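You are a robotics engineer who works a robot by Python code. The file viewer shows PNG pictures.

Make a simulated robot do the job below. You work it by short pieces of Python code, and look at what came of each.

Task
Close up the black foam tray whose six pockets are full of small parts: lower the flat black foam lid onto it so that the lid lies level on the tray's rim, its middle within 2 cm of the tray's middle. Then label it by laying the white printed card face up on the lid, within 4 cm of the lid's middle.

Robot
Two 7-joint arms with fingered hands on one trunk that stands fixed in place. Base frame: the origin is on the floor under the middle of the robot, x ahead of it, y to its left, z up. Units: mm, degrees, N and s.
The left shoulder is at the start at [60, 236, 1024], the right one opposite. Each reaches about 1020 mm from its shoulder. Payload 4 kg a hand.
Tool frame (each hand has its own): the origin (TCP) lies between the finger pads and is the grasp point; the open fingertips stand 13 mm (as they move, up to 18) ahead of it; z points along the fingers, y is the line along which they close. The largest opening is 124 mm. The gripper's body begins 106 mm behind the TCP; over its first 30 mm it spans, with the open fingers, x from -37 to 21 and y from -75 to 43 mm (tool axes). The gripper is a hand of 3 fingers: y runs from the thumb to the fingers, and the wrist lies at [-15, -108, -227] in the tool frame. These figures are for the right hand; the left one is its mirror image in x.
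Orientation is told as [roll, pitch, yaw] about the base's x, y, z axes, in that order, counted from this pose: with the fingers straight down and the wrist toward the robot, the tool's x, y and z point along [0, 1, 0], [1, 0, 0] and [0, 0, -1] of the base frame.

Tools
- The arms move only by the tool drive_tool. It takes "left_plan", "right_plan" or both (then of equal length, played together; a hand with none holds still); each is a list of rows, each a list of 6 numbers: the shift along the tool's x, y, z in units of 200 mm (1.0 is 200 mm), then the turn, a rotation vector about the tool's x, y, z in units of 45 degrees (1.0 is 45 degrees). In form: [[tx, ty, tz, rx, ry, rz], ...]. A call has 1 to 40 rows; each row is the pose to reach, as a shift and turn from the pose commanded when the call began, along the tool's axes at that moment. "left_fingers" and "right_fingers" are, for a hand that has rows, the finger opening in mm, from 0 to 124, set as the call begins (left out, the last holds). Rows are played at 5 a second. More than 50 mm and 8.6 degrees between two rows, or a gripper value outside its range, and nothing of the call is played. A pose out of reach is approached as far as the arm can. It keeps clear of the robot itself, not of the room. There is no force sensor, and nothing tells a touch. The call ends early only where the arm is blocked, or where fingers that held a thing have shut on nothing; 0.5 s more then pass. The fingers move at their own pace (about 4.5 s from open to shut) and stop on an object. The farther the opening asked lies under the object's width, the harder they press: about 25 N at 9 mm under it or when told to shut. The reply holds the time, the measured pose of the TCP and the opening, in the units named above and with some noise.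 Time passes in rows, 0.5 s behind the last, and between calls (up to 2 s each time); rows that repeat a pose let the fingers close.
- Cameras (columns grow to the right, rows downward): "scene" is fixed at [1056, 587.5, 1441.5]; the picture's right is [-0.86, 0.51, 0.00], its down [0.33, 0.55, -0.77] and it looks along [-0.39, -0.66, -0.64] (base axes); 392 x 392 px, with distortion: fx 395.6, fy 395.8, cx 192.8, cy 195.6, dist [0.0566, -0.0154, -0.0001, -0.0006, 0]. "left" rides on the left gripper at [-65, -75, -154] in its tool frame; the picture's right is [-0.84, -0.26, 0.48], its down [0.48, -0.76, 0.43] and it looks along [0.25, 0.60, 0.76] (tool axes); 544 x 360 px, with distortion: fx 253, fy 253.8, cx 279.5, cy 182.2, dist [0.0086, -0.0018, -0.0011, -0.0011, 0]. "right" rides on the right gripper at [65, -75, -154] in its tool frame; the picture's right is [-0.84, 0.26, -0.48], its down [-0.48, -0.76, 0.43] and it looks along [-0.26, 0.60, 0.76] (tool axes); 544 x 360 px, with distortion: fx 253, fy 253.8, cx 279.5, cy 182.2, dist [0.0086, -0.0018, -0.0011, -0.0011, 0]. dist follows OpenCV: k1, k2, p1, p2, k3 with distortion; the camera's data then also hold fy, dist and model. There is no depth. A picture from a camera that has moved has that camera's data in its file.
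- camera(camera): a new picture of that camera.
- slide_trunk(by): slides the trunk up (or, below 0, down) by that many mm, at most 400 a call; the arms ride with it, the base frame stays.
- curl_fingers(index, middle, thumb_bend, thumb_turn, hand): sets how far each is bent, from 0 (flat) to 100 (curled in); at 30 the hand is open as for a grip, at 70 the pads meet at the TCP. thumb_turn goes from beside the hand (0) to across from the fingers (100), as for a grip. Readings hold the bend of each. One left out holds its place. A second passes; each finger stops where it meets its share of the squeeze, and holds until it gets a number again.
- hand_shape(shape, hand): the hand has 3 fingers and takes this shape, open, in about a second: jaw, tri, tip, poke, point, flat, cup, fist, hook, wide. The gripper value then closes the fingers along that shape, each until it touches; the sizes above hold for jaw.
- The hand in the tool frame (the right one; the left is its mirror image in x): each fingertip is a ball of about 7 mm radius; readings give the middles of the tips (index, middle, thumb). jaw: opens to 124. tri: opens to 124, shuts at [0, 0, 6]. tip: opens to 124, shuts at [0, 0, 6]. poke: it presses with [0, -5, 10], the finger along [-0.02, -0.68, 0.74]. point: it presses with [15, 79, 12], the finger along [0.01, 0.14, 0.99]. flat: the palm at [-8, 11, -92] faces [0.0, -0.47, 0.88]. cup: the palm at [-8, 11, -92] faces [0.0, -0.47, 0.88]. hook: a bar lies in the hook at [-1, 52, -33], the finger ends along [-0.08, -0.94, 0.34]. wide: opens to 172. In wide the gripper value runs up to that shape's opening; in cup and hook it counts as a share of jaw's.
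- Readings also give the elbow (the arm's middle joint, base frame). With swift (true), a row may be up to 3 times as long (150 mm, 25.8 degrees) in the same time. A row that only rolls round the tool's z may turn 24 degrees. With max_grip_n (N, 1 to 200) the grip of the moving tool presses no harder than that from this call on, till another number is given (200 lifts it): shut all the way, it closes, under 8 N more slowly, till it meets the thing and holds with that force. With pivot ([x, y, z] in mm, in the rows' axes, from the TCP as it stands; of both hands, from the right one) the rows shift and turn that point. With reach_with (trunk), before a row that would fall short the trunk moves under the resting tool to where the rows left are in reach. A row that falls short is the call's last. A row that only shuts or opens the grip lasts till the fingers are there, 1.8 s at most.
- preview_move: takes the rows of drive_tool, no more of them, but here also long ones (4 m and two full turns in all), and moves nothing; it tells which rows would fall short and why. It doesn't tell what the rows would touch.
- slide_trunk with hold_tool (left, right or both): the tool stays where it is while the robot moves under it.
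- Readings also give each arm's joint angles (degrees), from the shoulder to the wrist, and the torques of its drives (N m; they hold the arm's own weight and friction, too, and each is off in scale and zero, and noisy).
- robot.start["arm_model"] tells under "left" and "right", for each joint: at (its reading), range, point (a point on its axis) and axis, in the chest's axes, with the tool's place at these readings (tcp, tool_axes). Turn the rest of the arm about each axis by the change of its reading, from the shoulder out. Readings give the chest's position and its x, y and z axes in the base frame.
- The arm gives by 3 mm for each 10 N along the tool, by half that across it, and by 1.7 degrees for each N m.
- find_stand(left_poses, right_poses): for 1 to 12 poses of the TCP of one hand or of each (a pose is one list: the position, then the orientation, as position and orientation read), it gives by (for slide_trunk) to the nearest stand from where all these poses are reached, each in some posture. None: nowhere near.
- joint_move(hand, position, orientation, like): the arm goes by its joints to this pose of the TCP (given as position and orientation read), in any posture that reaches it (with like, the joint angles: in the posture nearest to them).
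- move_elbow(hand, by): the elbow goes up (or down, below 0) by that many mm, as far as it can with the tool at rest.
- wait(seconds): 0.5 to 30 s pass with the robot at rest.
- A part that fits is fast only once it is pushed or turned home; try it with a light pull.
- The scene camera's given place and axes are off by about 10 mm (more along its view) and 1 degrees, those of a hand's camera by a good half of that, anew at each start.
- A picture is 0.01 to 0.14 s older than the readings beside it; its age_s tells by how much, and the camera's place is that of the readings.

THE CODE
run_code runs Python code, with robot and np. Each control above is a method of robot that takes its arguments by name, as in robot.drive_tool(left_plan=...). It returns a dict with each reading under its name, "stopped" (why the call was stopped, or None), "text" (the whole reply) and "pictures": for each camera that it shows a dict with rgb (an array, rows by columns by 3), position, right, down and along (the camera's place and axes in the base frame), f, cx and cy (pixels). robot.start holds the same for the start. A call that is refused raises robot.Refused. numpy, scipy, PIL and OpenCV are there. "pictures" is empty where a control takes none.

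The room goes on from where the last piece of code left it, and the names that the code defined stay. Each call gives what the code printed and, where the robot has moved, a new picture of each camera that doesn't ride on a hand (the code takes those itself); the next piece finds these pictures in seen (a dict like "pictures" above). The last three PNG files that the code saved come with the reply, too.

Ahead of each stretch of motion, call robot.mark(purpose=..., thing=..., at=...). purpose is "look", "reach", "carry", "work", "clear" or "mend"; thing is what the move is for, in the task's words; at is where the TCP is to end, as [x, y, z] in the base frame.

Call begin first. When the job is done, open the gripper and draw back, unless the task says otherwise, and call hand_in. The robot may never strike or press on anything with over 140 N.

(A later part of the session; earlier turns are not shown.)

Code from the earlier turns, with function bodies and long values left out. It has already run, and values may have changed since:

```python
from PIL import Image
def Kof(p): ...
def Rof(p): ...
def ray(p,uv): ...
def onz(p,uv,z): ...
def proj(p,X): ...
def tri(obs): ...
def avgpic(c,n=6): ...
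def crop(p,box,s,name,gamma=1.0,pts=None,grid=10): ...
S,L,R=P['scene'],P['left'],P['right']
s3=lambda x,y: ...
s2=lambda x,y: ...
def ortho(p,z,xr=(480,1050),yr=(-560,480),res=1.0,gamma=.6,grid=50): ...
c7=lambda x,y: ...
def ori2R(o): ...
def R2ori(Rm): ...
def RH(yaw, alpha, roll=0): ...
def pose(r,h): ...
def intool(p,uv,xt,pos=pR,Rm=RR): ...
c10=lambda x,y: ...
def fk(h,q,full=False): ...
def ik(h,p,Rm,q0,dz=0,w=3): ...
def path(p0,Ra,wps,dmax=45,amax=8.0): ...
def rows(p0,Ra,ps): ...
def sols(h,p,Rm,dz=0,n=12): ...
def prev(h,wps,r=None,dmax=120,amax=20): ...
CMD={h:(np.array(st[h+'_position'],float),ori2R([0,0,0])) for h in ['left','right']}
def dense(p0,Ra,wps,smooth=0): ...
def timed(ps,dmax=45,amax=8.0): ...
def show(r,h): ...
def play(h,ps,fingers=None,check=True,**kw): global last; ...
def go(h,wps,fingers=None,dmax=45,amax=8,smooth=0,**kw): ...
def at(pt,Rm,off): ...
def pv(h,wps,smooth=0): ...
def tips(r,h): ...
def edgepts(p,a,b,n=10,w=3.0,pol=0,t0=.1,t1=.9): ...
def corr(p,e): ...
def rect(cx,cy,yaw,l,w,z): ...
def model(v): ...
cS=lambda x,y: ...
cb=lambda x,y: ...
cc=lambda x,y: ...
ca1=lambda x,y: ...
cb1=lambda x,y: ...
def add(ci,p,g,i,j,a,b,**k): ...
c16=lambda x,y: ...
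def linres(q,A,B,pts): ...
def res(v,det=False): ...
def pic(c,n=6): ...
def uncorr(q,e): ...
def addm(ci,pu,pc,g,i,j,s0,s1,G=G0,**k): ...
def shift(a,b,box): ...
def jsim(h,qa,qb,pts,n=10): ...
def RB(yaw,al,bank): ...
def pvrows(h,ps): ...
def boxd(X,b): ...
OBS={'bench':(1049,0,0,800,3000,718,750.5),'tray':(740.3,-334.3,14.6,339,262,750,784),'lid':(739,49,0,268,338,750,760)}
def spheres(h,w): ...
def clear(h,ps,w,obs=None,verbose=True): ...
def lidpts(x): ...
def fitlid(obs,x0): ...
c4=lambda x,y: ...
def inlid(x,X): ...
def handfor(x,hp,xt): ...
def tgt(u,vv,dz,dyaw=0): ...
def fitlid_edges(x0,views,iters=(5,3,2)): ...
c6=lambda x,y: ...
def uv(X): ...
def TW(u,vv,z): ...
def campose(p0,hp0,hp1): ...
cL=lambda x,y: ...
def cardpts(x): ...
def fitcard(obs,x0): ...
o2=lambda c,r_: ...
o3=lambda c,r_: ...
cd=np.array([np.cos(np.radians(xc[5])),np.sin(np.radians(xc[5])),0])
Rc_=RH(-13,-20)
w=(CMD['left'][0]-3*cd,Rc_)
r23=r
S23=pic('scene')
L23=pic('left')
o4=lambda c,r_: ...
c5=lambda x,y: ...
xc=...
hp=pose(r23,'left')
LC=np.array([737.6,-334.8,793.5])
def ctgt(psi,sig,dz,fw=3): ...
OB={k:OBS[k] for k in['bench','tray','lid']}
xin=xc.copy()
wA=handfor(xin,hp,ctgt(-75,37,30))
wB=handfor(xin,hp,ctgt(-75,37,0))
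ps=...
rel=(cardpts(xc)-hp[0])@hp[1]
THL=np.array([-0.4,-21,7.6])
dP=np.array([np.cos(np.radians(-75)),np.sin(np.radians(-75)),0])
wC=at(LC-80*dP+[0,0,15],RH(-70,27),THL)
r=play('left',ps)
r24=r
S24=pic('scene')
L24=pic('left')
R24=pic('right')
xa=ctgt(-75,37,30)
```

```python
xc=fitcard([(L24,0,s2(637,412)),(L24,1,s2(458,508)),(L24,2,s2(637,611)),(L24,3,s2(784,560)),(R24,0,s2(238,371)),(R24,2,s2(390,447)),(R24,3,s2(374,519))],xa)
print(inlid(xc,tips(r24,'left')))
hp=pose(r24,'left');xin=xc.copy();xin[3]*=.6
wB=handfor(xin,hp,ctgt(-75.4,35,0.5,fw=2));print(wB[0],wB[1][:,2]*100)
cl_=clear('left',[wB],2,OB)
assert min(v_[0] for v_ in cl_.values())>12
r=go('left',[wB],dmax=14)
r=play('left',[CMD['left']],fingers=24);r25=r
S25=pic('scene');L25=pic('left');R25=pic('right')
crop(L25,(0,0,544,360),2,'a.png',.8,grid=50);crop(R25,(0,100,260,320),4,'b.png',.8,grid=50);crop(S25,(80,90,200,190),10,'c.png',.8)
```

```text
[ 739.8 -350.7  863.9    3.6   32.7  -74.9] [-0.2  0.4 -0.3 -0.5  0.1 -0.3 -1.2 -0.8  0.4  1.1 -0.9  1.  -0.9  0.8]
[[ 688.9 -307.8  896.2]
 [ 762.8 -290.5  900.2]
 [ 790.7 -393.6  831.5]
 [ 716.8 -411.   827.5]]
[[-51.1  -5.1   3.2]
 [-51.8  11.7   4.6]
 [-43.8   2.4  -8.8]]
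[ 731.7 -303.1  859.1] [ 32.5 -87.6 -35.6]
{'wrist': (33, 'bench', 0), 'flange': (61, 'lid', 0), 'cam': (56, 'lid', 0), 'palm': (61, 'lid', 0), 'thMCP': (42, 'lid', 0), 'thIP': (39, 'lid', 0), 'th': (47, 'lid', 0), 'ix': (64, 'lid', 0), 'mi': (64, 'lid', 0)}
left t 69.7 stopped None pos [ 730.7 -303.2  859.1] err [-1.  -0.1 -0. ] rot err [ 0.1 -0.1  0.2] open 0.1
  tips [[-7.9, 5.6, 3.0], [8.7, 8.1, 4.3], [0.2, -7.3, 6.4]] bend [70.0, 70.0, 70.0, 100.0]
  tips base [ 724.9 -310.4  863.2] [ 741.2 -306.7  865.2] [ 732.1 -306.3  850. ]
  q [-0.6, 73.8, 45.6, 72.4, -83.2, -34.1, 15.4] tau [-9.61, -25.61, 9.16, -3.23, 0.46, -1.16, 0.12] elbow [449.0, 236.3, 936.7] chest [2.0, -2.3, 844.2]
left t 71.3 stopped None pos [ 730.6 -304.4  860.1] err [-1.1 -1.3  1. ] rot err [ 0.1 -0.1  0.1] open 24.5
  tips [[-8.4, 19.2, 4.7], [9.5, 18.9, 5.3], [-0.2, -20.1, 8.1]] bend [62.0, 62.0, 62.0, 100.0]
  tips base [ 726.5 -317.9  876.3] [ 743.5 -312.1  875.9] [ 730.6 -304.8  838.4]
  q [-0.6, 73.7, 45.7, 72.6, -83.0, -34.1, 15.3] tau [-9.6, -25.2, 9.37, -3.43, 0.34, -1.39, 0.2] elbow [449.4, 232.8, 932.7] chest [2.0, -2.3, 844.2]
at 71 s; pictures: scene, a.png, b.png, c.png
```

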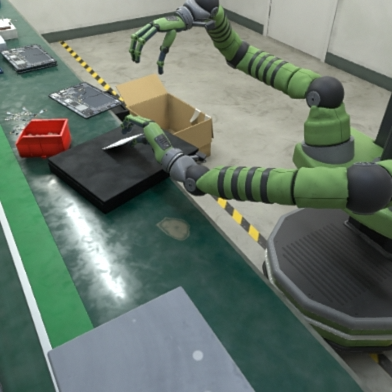

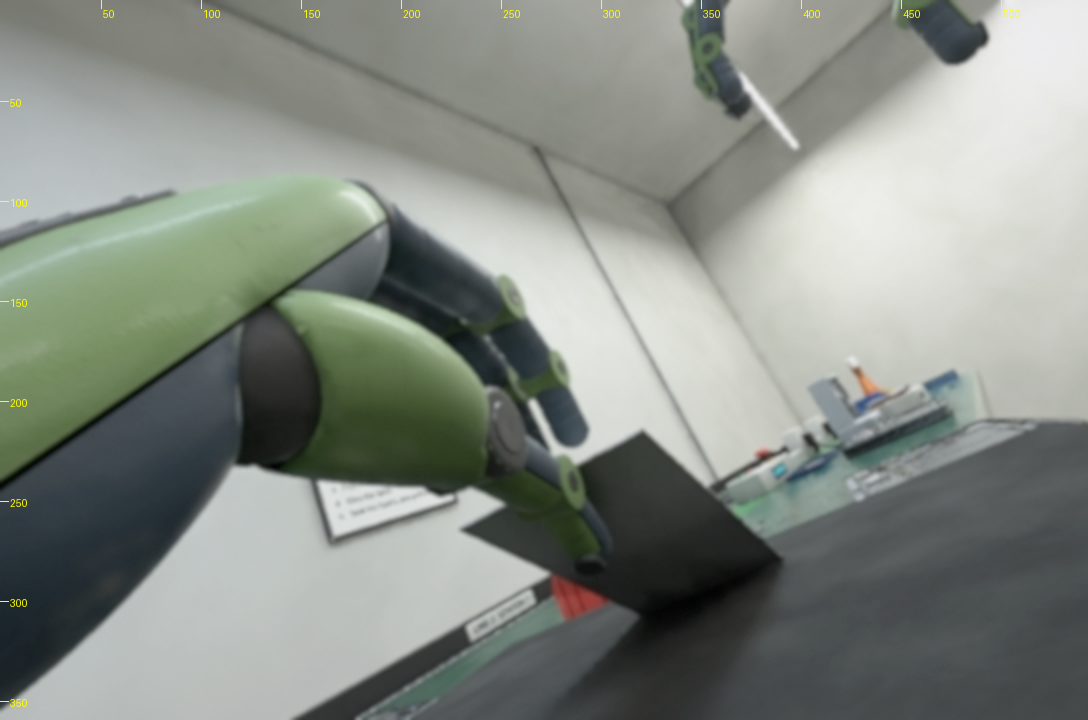

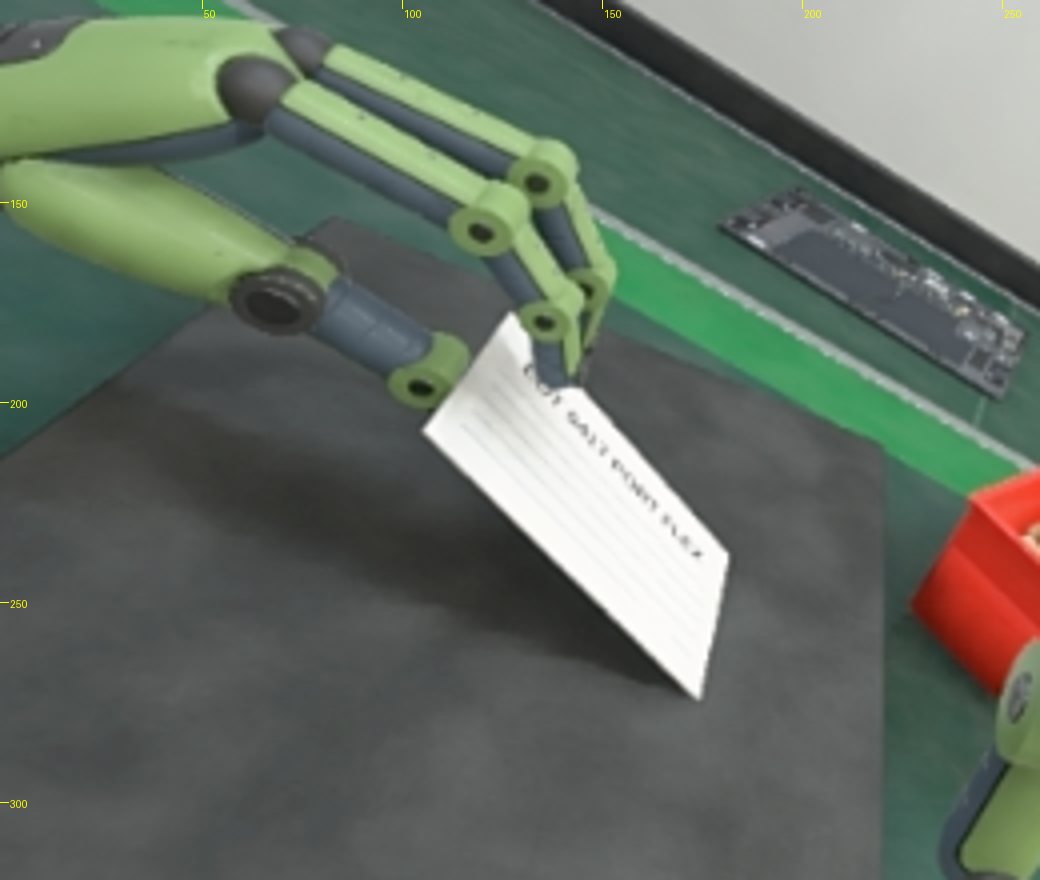

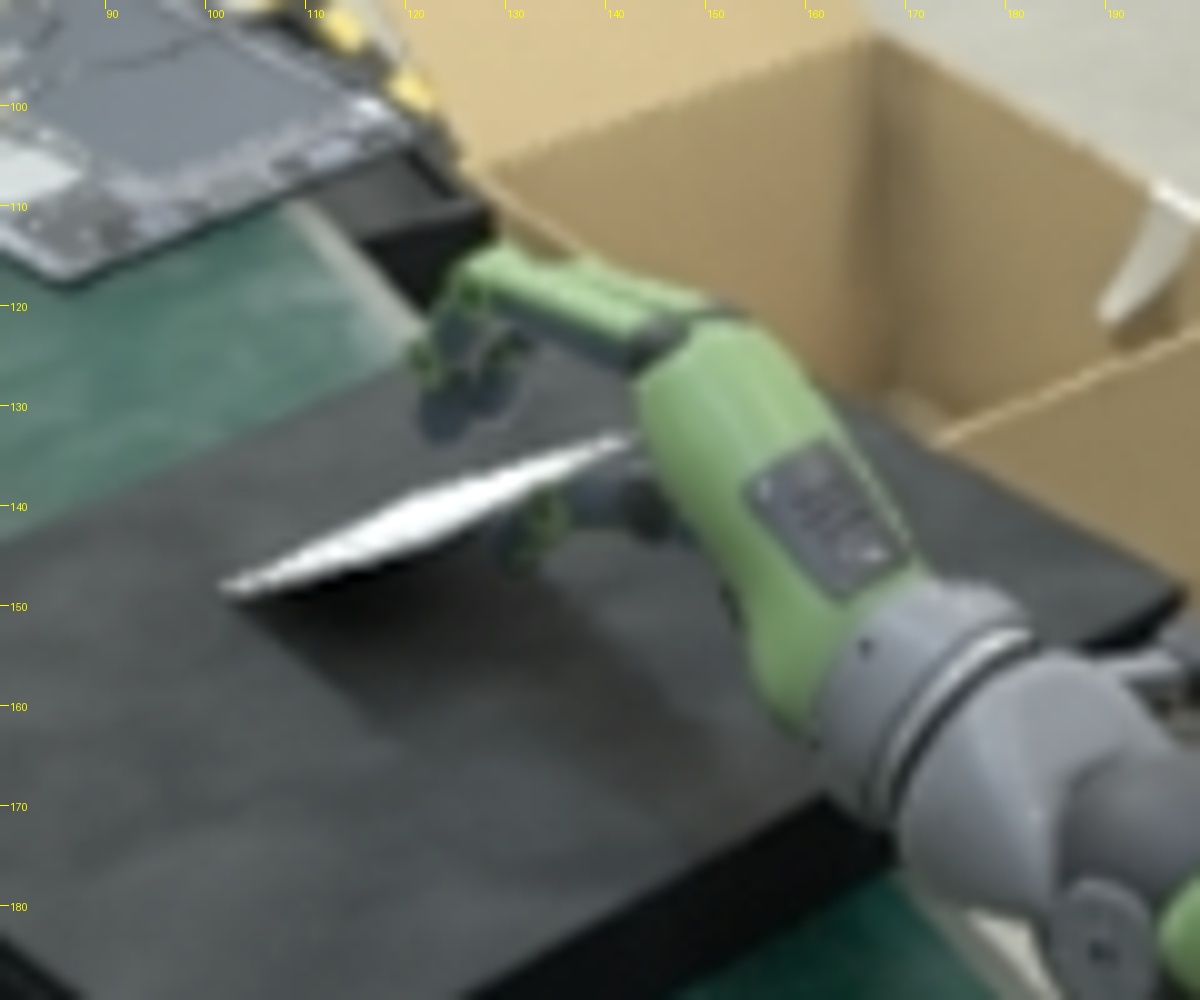

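```python
cR=lambda x,y:(x/4-.5,100+y/4-.5)
xc=fitcard([(L25,0,s2(643,430)),(L25,1,s2(459,528)),(L25,3,s2(784,560)),(R25,0,cR(422,430)),(R25,1,cR(511,311)),(R25,2,cR(731,554)),(R25,3,cR(701,701))],xc)
far=cardpts(xc)[2:].mean(0);far[2]=793.5
THL=np.array(r25['left_fingertips'][2]);dP=np.array([np.cos(np.radians(xc[5])),np.sin(np.radians(xc[5])),0]);Rq=RH(-71,31)
w1=at(far-119*dP+[0,0,14],Rq,THL);w2=at(far-147*dP+[0,0,14],Rq,THL)
ps=timed(dense(*CMD['left'],[w1,w2],3),10,3);cl_=clear('left',ps,24,OB);print(far-63.5*dP,LC)
assert cl_['wrist'][0]>15
robot.mark(purpose='clear',thing='white printed card',at=[float(a) for a in w2[0]])
r=play('left',ps);r26=r
S26=pic('scene');L26=pic('left');R26=pic('right')
crop(L26,(0,0,544,360),2,'a.png',.8,grid=50);crop(R26,(0,100,260,320),4,'b.png',.8,grid=50);crop(S26,(40,90,220,220),7,'c.png',.8)
```

```text
[ 741.  -346.8  829.     0.6   31.9  -75.4] [-0.   0.4 -0.1 -0.4 -1.4 -0.9  0.1  0.7  0.3  0.4 -0.6  1.1 -1.2  0.6]
[[ 690.6 -304.   862.2]
 [ 764.2 -285.2  862.9]
 [ 791.4 -389.6  795.7]
 [ 717.7 -408.3  795.1]]
{'wrist': (35, 'bench', 0), 'flange': (63, 'lid', 0), 'cam': (58, 'lid', 0), 'palm': (56, 'lid', 3), 'thMCP': (21, 'lid', 4), 'thIP': (8, 'lid', 4), 'th': (8, 'lid', 4), 'ix': (42, 'lid', 4), 'mi': (42, 'lid', 4)}
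[ 738.6 -337.5  793.5] [ 737.6 -334.8  793.5]
left t 73.3 stopped None pos [ 717.3 -259.5  830.4] err [-1.6  0.3  1.5] rot err [ 0.1 -0.  -0.1] open 24.6
  tips [[-8.4, 19.2, 4.7], [9.5, 18.9, 5.3], [-0.2, -20.1, 8.1]] bend [62.0, 62.0, 62.0, 100.0]
  tips base [ 713.9 -275.4  844.4] [ 731.  -269.9  843.8] [ 716.  -256.3  809. ]
  q [2.5, 67.0, 42.3, 79.8, -87.9, -28.5, 23.1] tau [-9.47, -24.9, 9.15, -3.98, 0.35, -1.48, 0.2] elbow [435.3, 270.0, 967.1] chest [2.0, -2.2, 844.5]
at 73 s; pictures: scene, a.png, b.png, c.png
```

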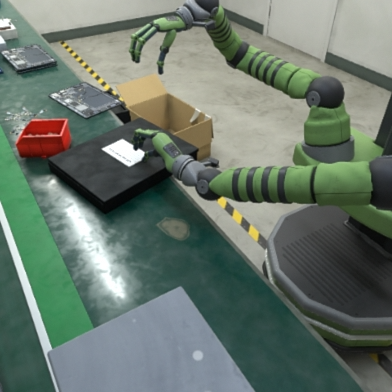

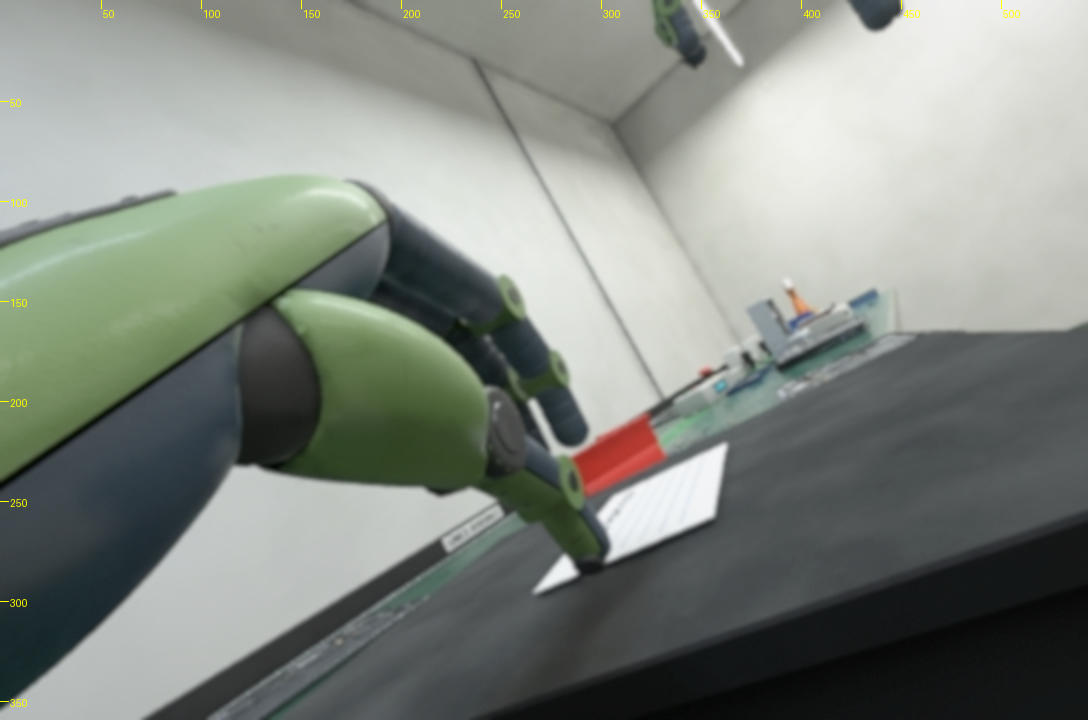

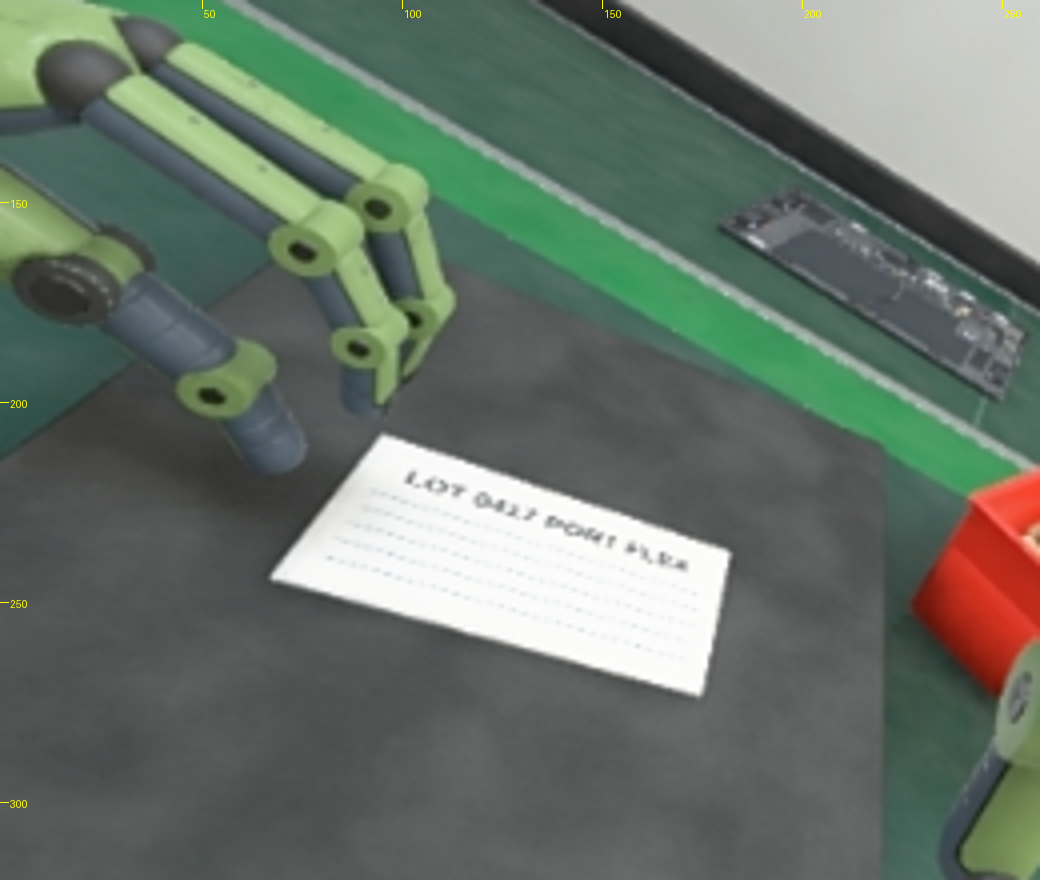

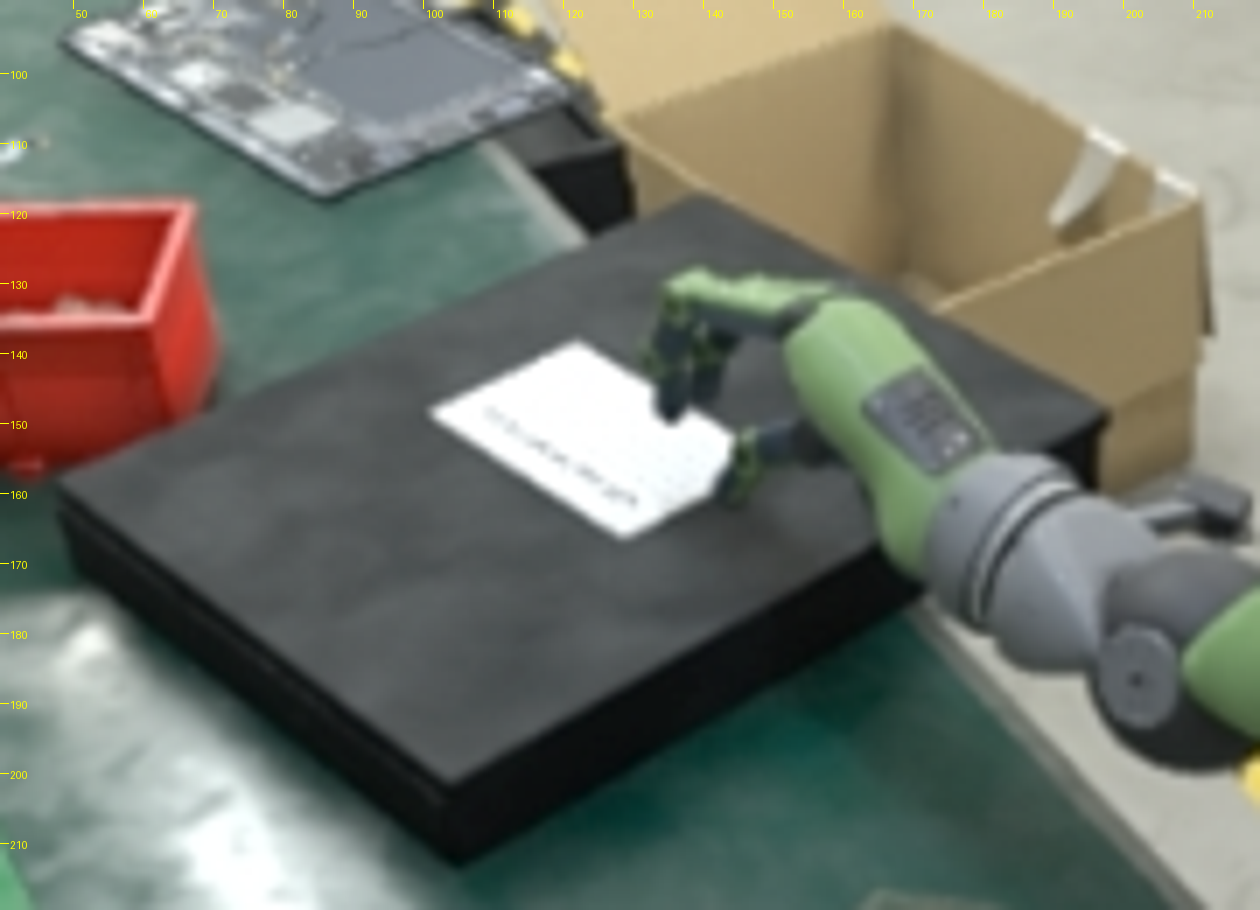

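```python
ps=timed(dense(*CMD['left'],[(CMD['left'][0]+[-10,30,55],Rq),([620,0,990],RH(-50,45))],8))
clear('left',ps,60,OB)
robot.mark(purpose='clear',thing='white printed card',at=[620.,0.,990.])
r=play('left',ps,fingers=85)
SF=pic('scene',10)
xl=fitlid_edges(tgt(-3,0,0),[(SF,0,1,.05,.95),(SF,1,2,.05,.95),(SF,2,3,.05,.95),(SF,3,0,.05,.95)],(2,1.5));print('lid',uv(xl))
c7b=lambda x,y:(40+x/7-.5,90+y/7-.5)
print('lid corners',np.mean([uv(onz(SF,c7b(*q),793.5)) for q in[(455,786),(57,483),(705,192),(1110,412)]],0))
print('card',np.mean([uv(onz(R26,cR(*q),794.5)) for q in[(270,579),(382,433),(732,552),(703,696)]],0),np.mean([uv(onz(SF,c7b(*q),794.5)) for q in[(577,340),(624,539)]],0))
ortho(SF,793.5,xr=(500,980),yr=(-560,-110),res=.5).save('a.png')
d=np.abs(SF['rgb'].astype(float)-S['rgb'].astype(float)).mean(2)
Image.fromarray(np.clip(d*5,0,255).astype(np.uint8)).resize((980,980)).save('b.png')
crop(SF,(0,0,392,392),3,'c.png',.8,grid=0)
```

```text
{'wrist': (66, 'bench', 0), 'flange': (87, 'bench', 0), 'cam': (90, 'bench', 0), 'palm': (89, 'lid', 0), 'thMCP': (41, 'lid', 0), 'thIP': (18, 'lid', 0), 'th': (12, 'lid', 0), 'ix': (76, 'lid', 0), 'mi': (76, 'lid', 0)}
left t 75.6 stopped None pos [618.2   1.  991.5] err [-1.8  1.   1.5] rot err [0.1 0.1 0.1] open 85.3
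  tips [[-8.5, 48.6, 5.6], [8.7, 49.1, 5.5], [-0.1, -49.5, 4.1]] bend [43.0, 43.0, 43.0, 99.0]
  tips base [ 636.3  -33.9 1021.8] [ 649.6  -23.1 1022.3] [597.5  25.7 953.7]
  q [31.7, 15.7, 55.0, 115.1, -72.1, -17.0, 35.4] tau [-4.72, -13.51, 5.62, -8.15, 0.41, -1.16, 0.19] elbow [185.8, 402.3, 1183.3] chest [0.5, -0.4, 843.5]
[ 738.8 -334.1  795.6   -0.    -0.3  -75.8] 0.04688720513120068
lid [-1.4  0.6]
lid corners [-2.4  0. ]
card [ 2.  -3.1] [-8.  -5.1]
at 76 s; pictures: scene, a.png, b.png, c.png
```

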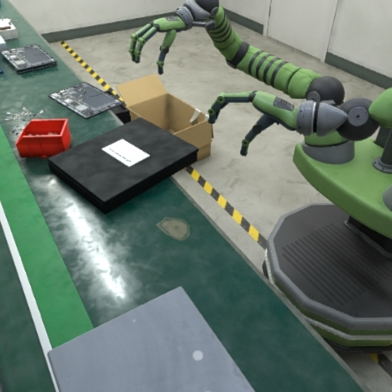

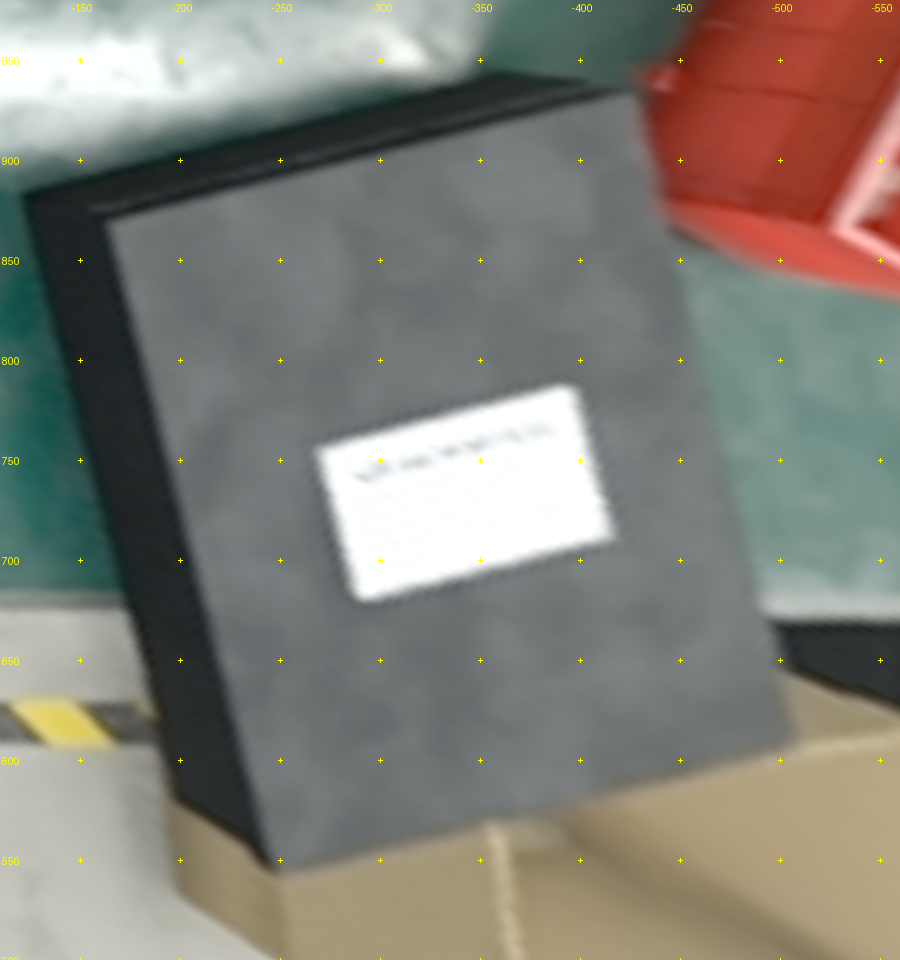

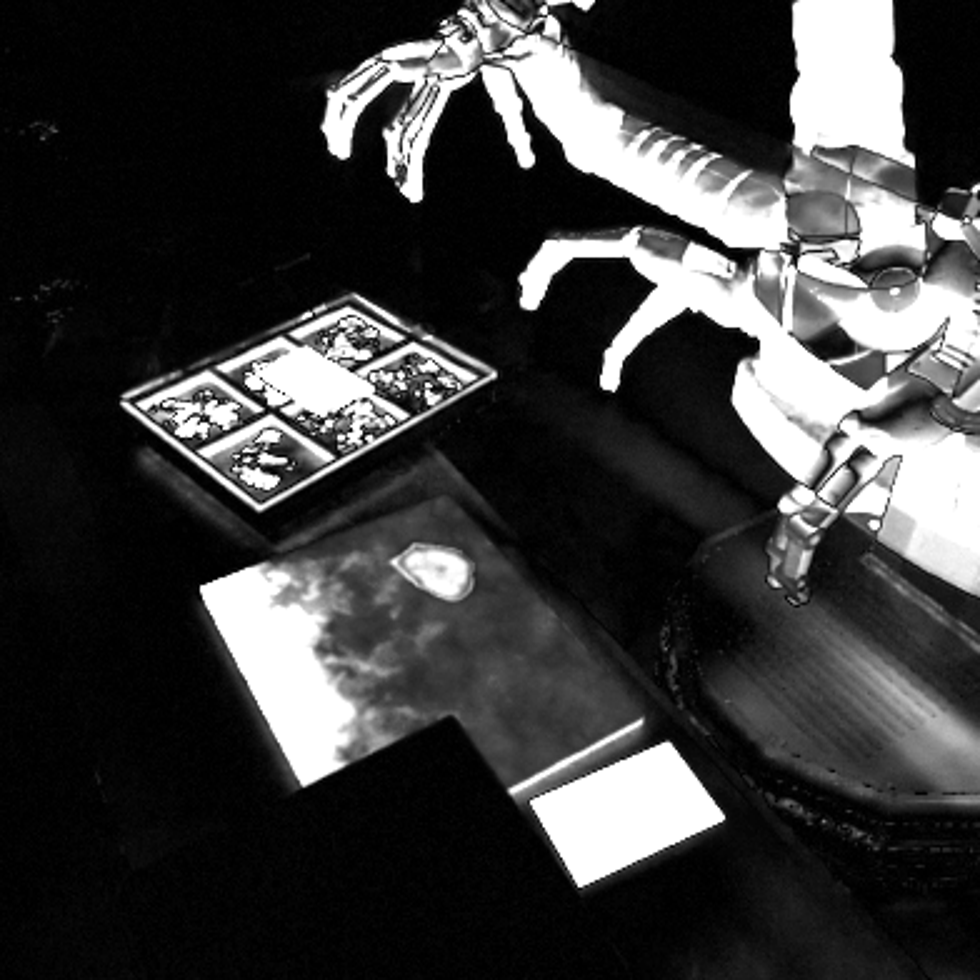

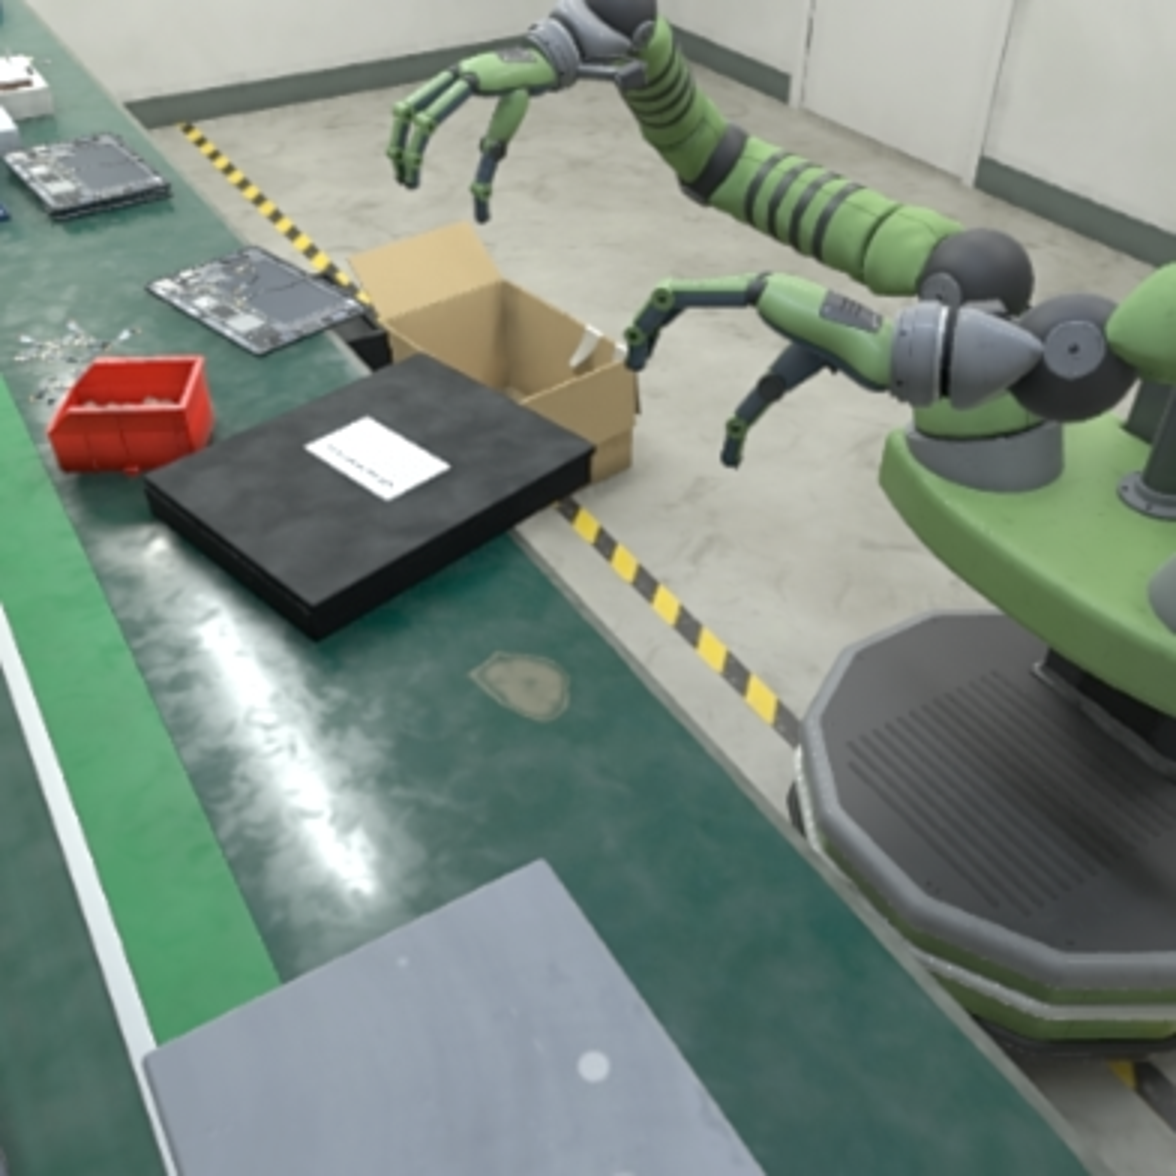

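Request:
hand_in()

```text
Handed in.
```

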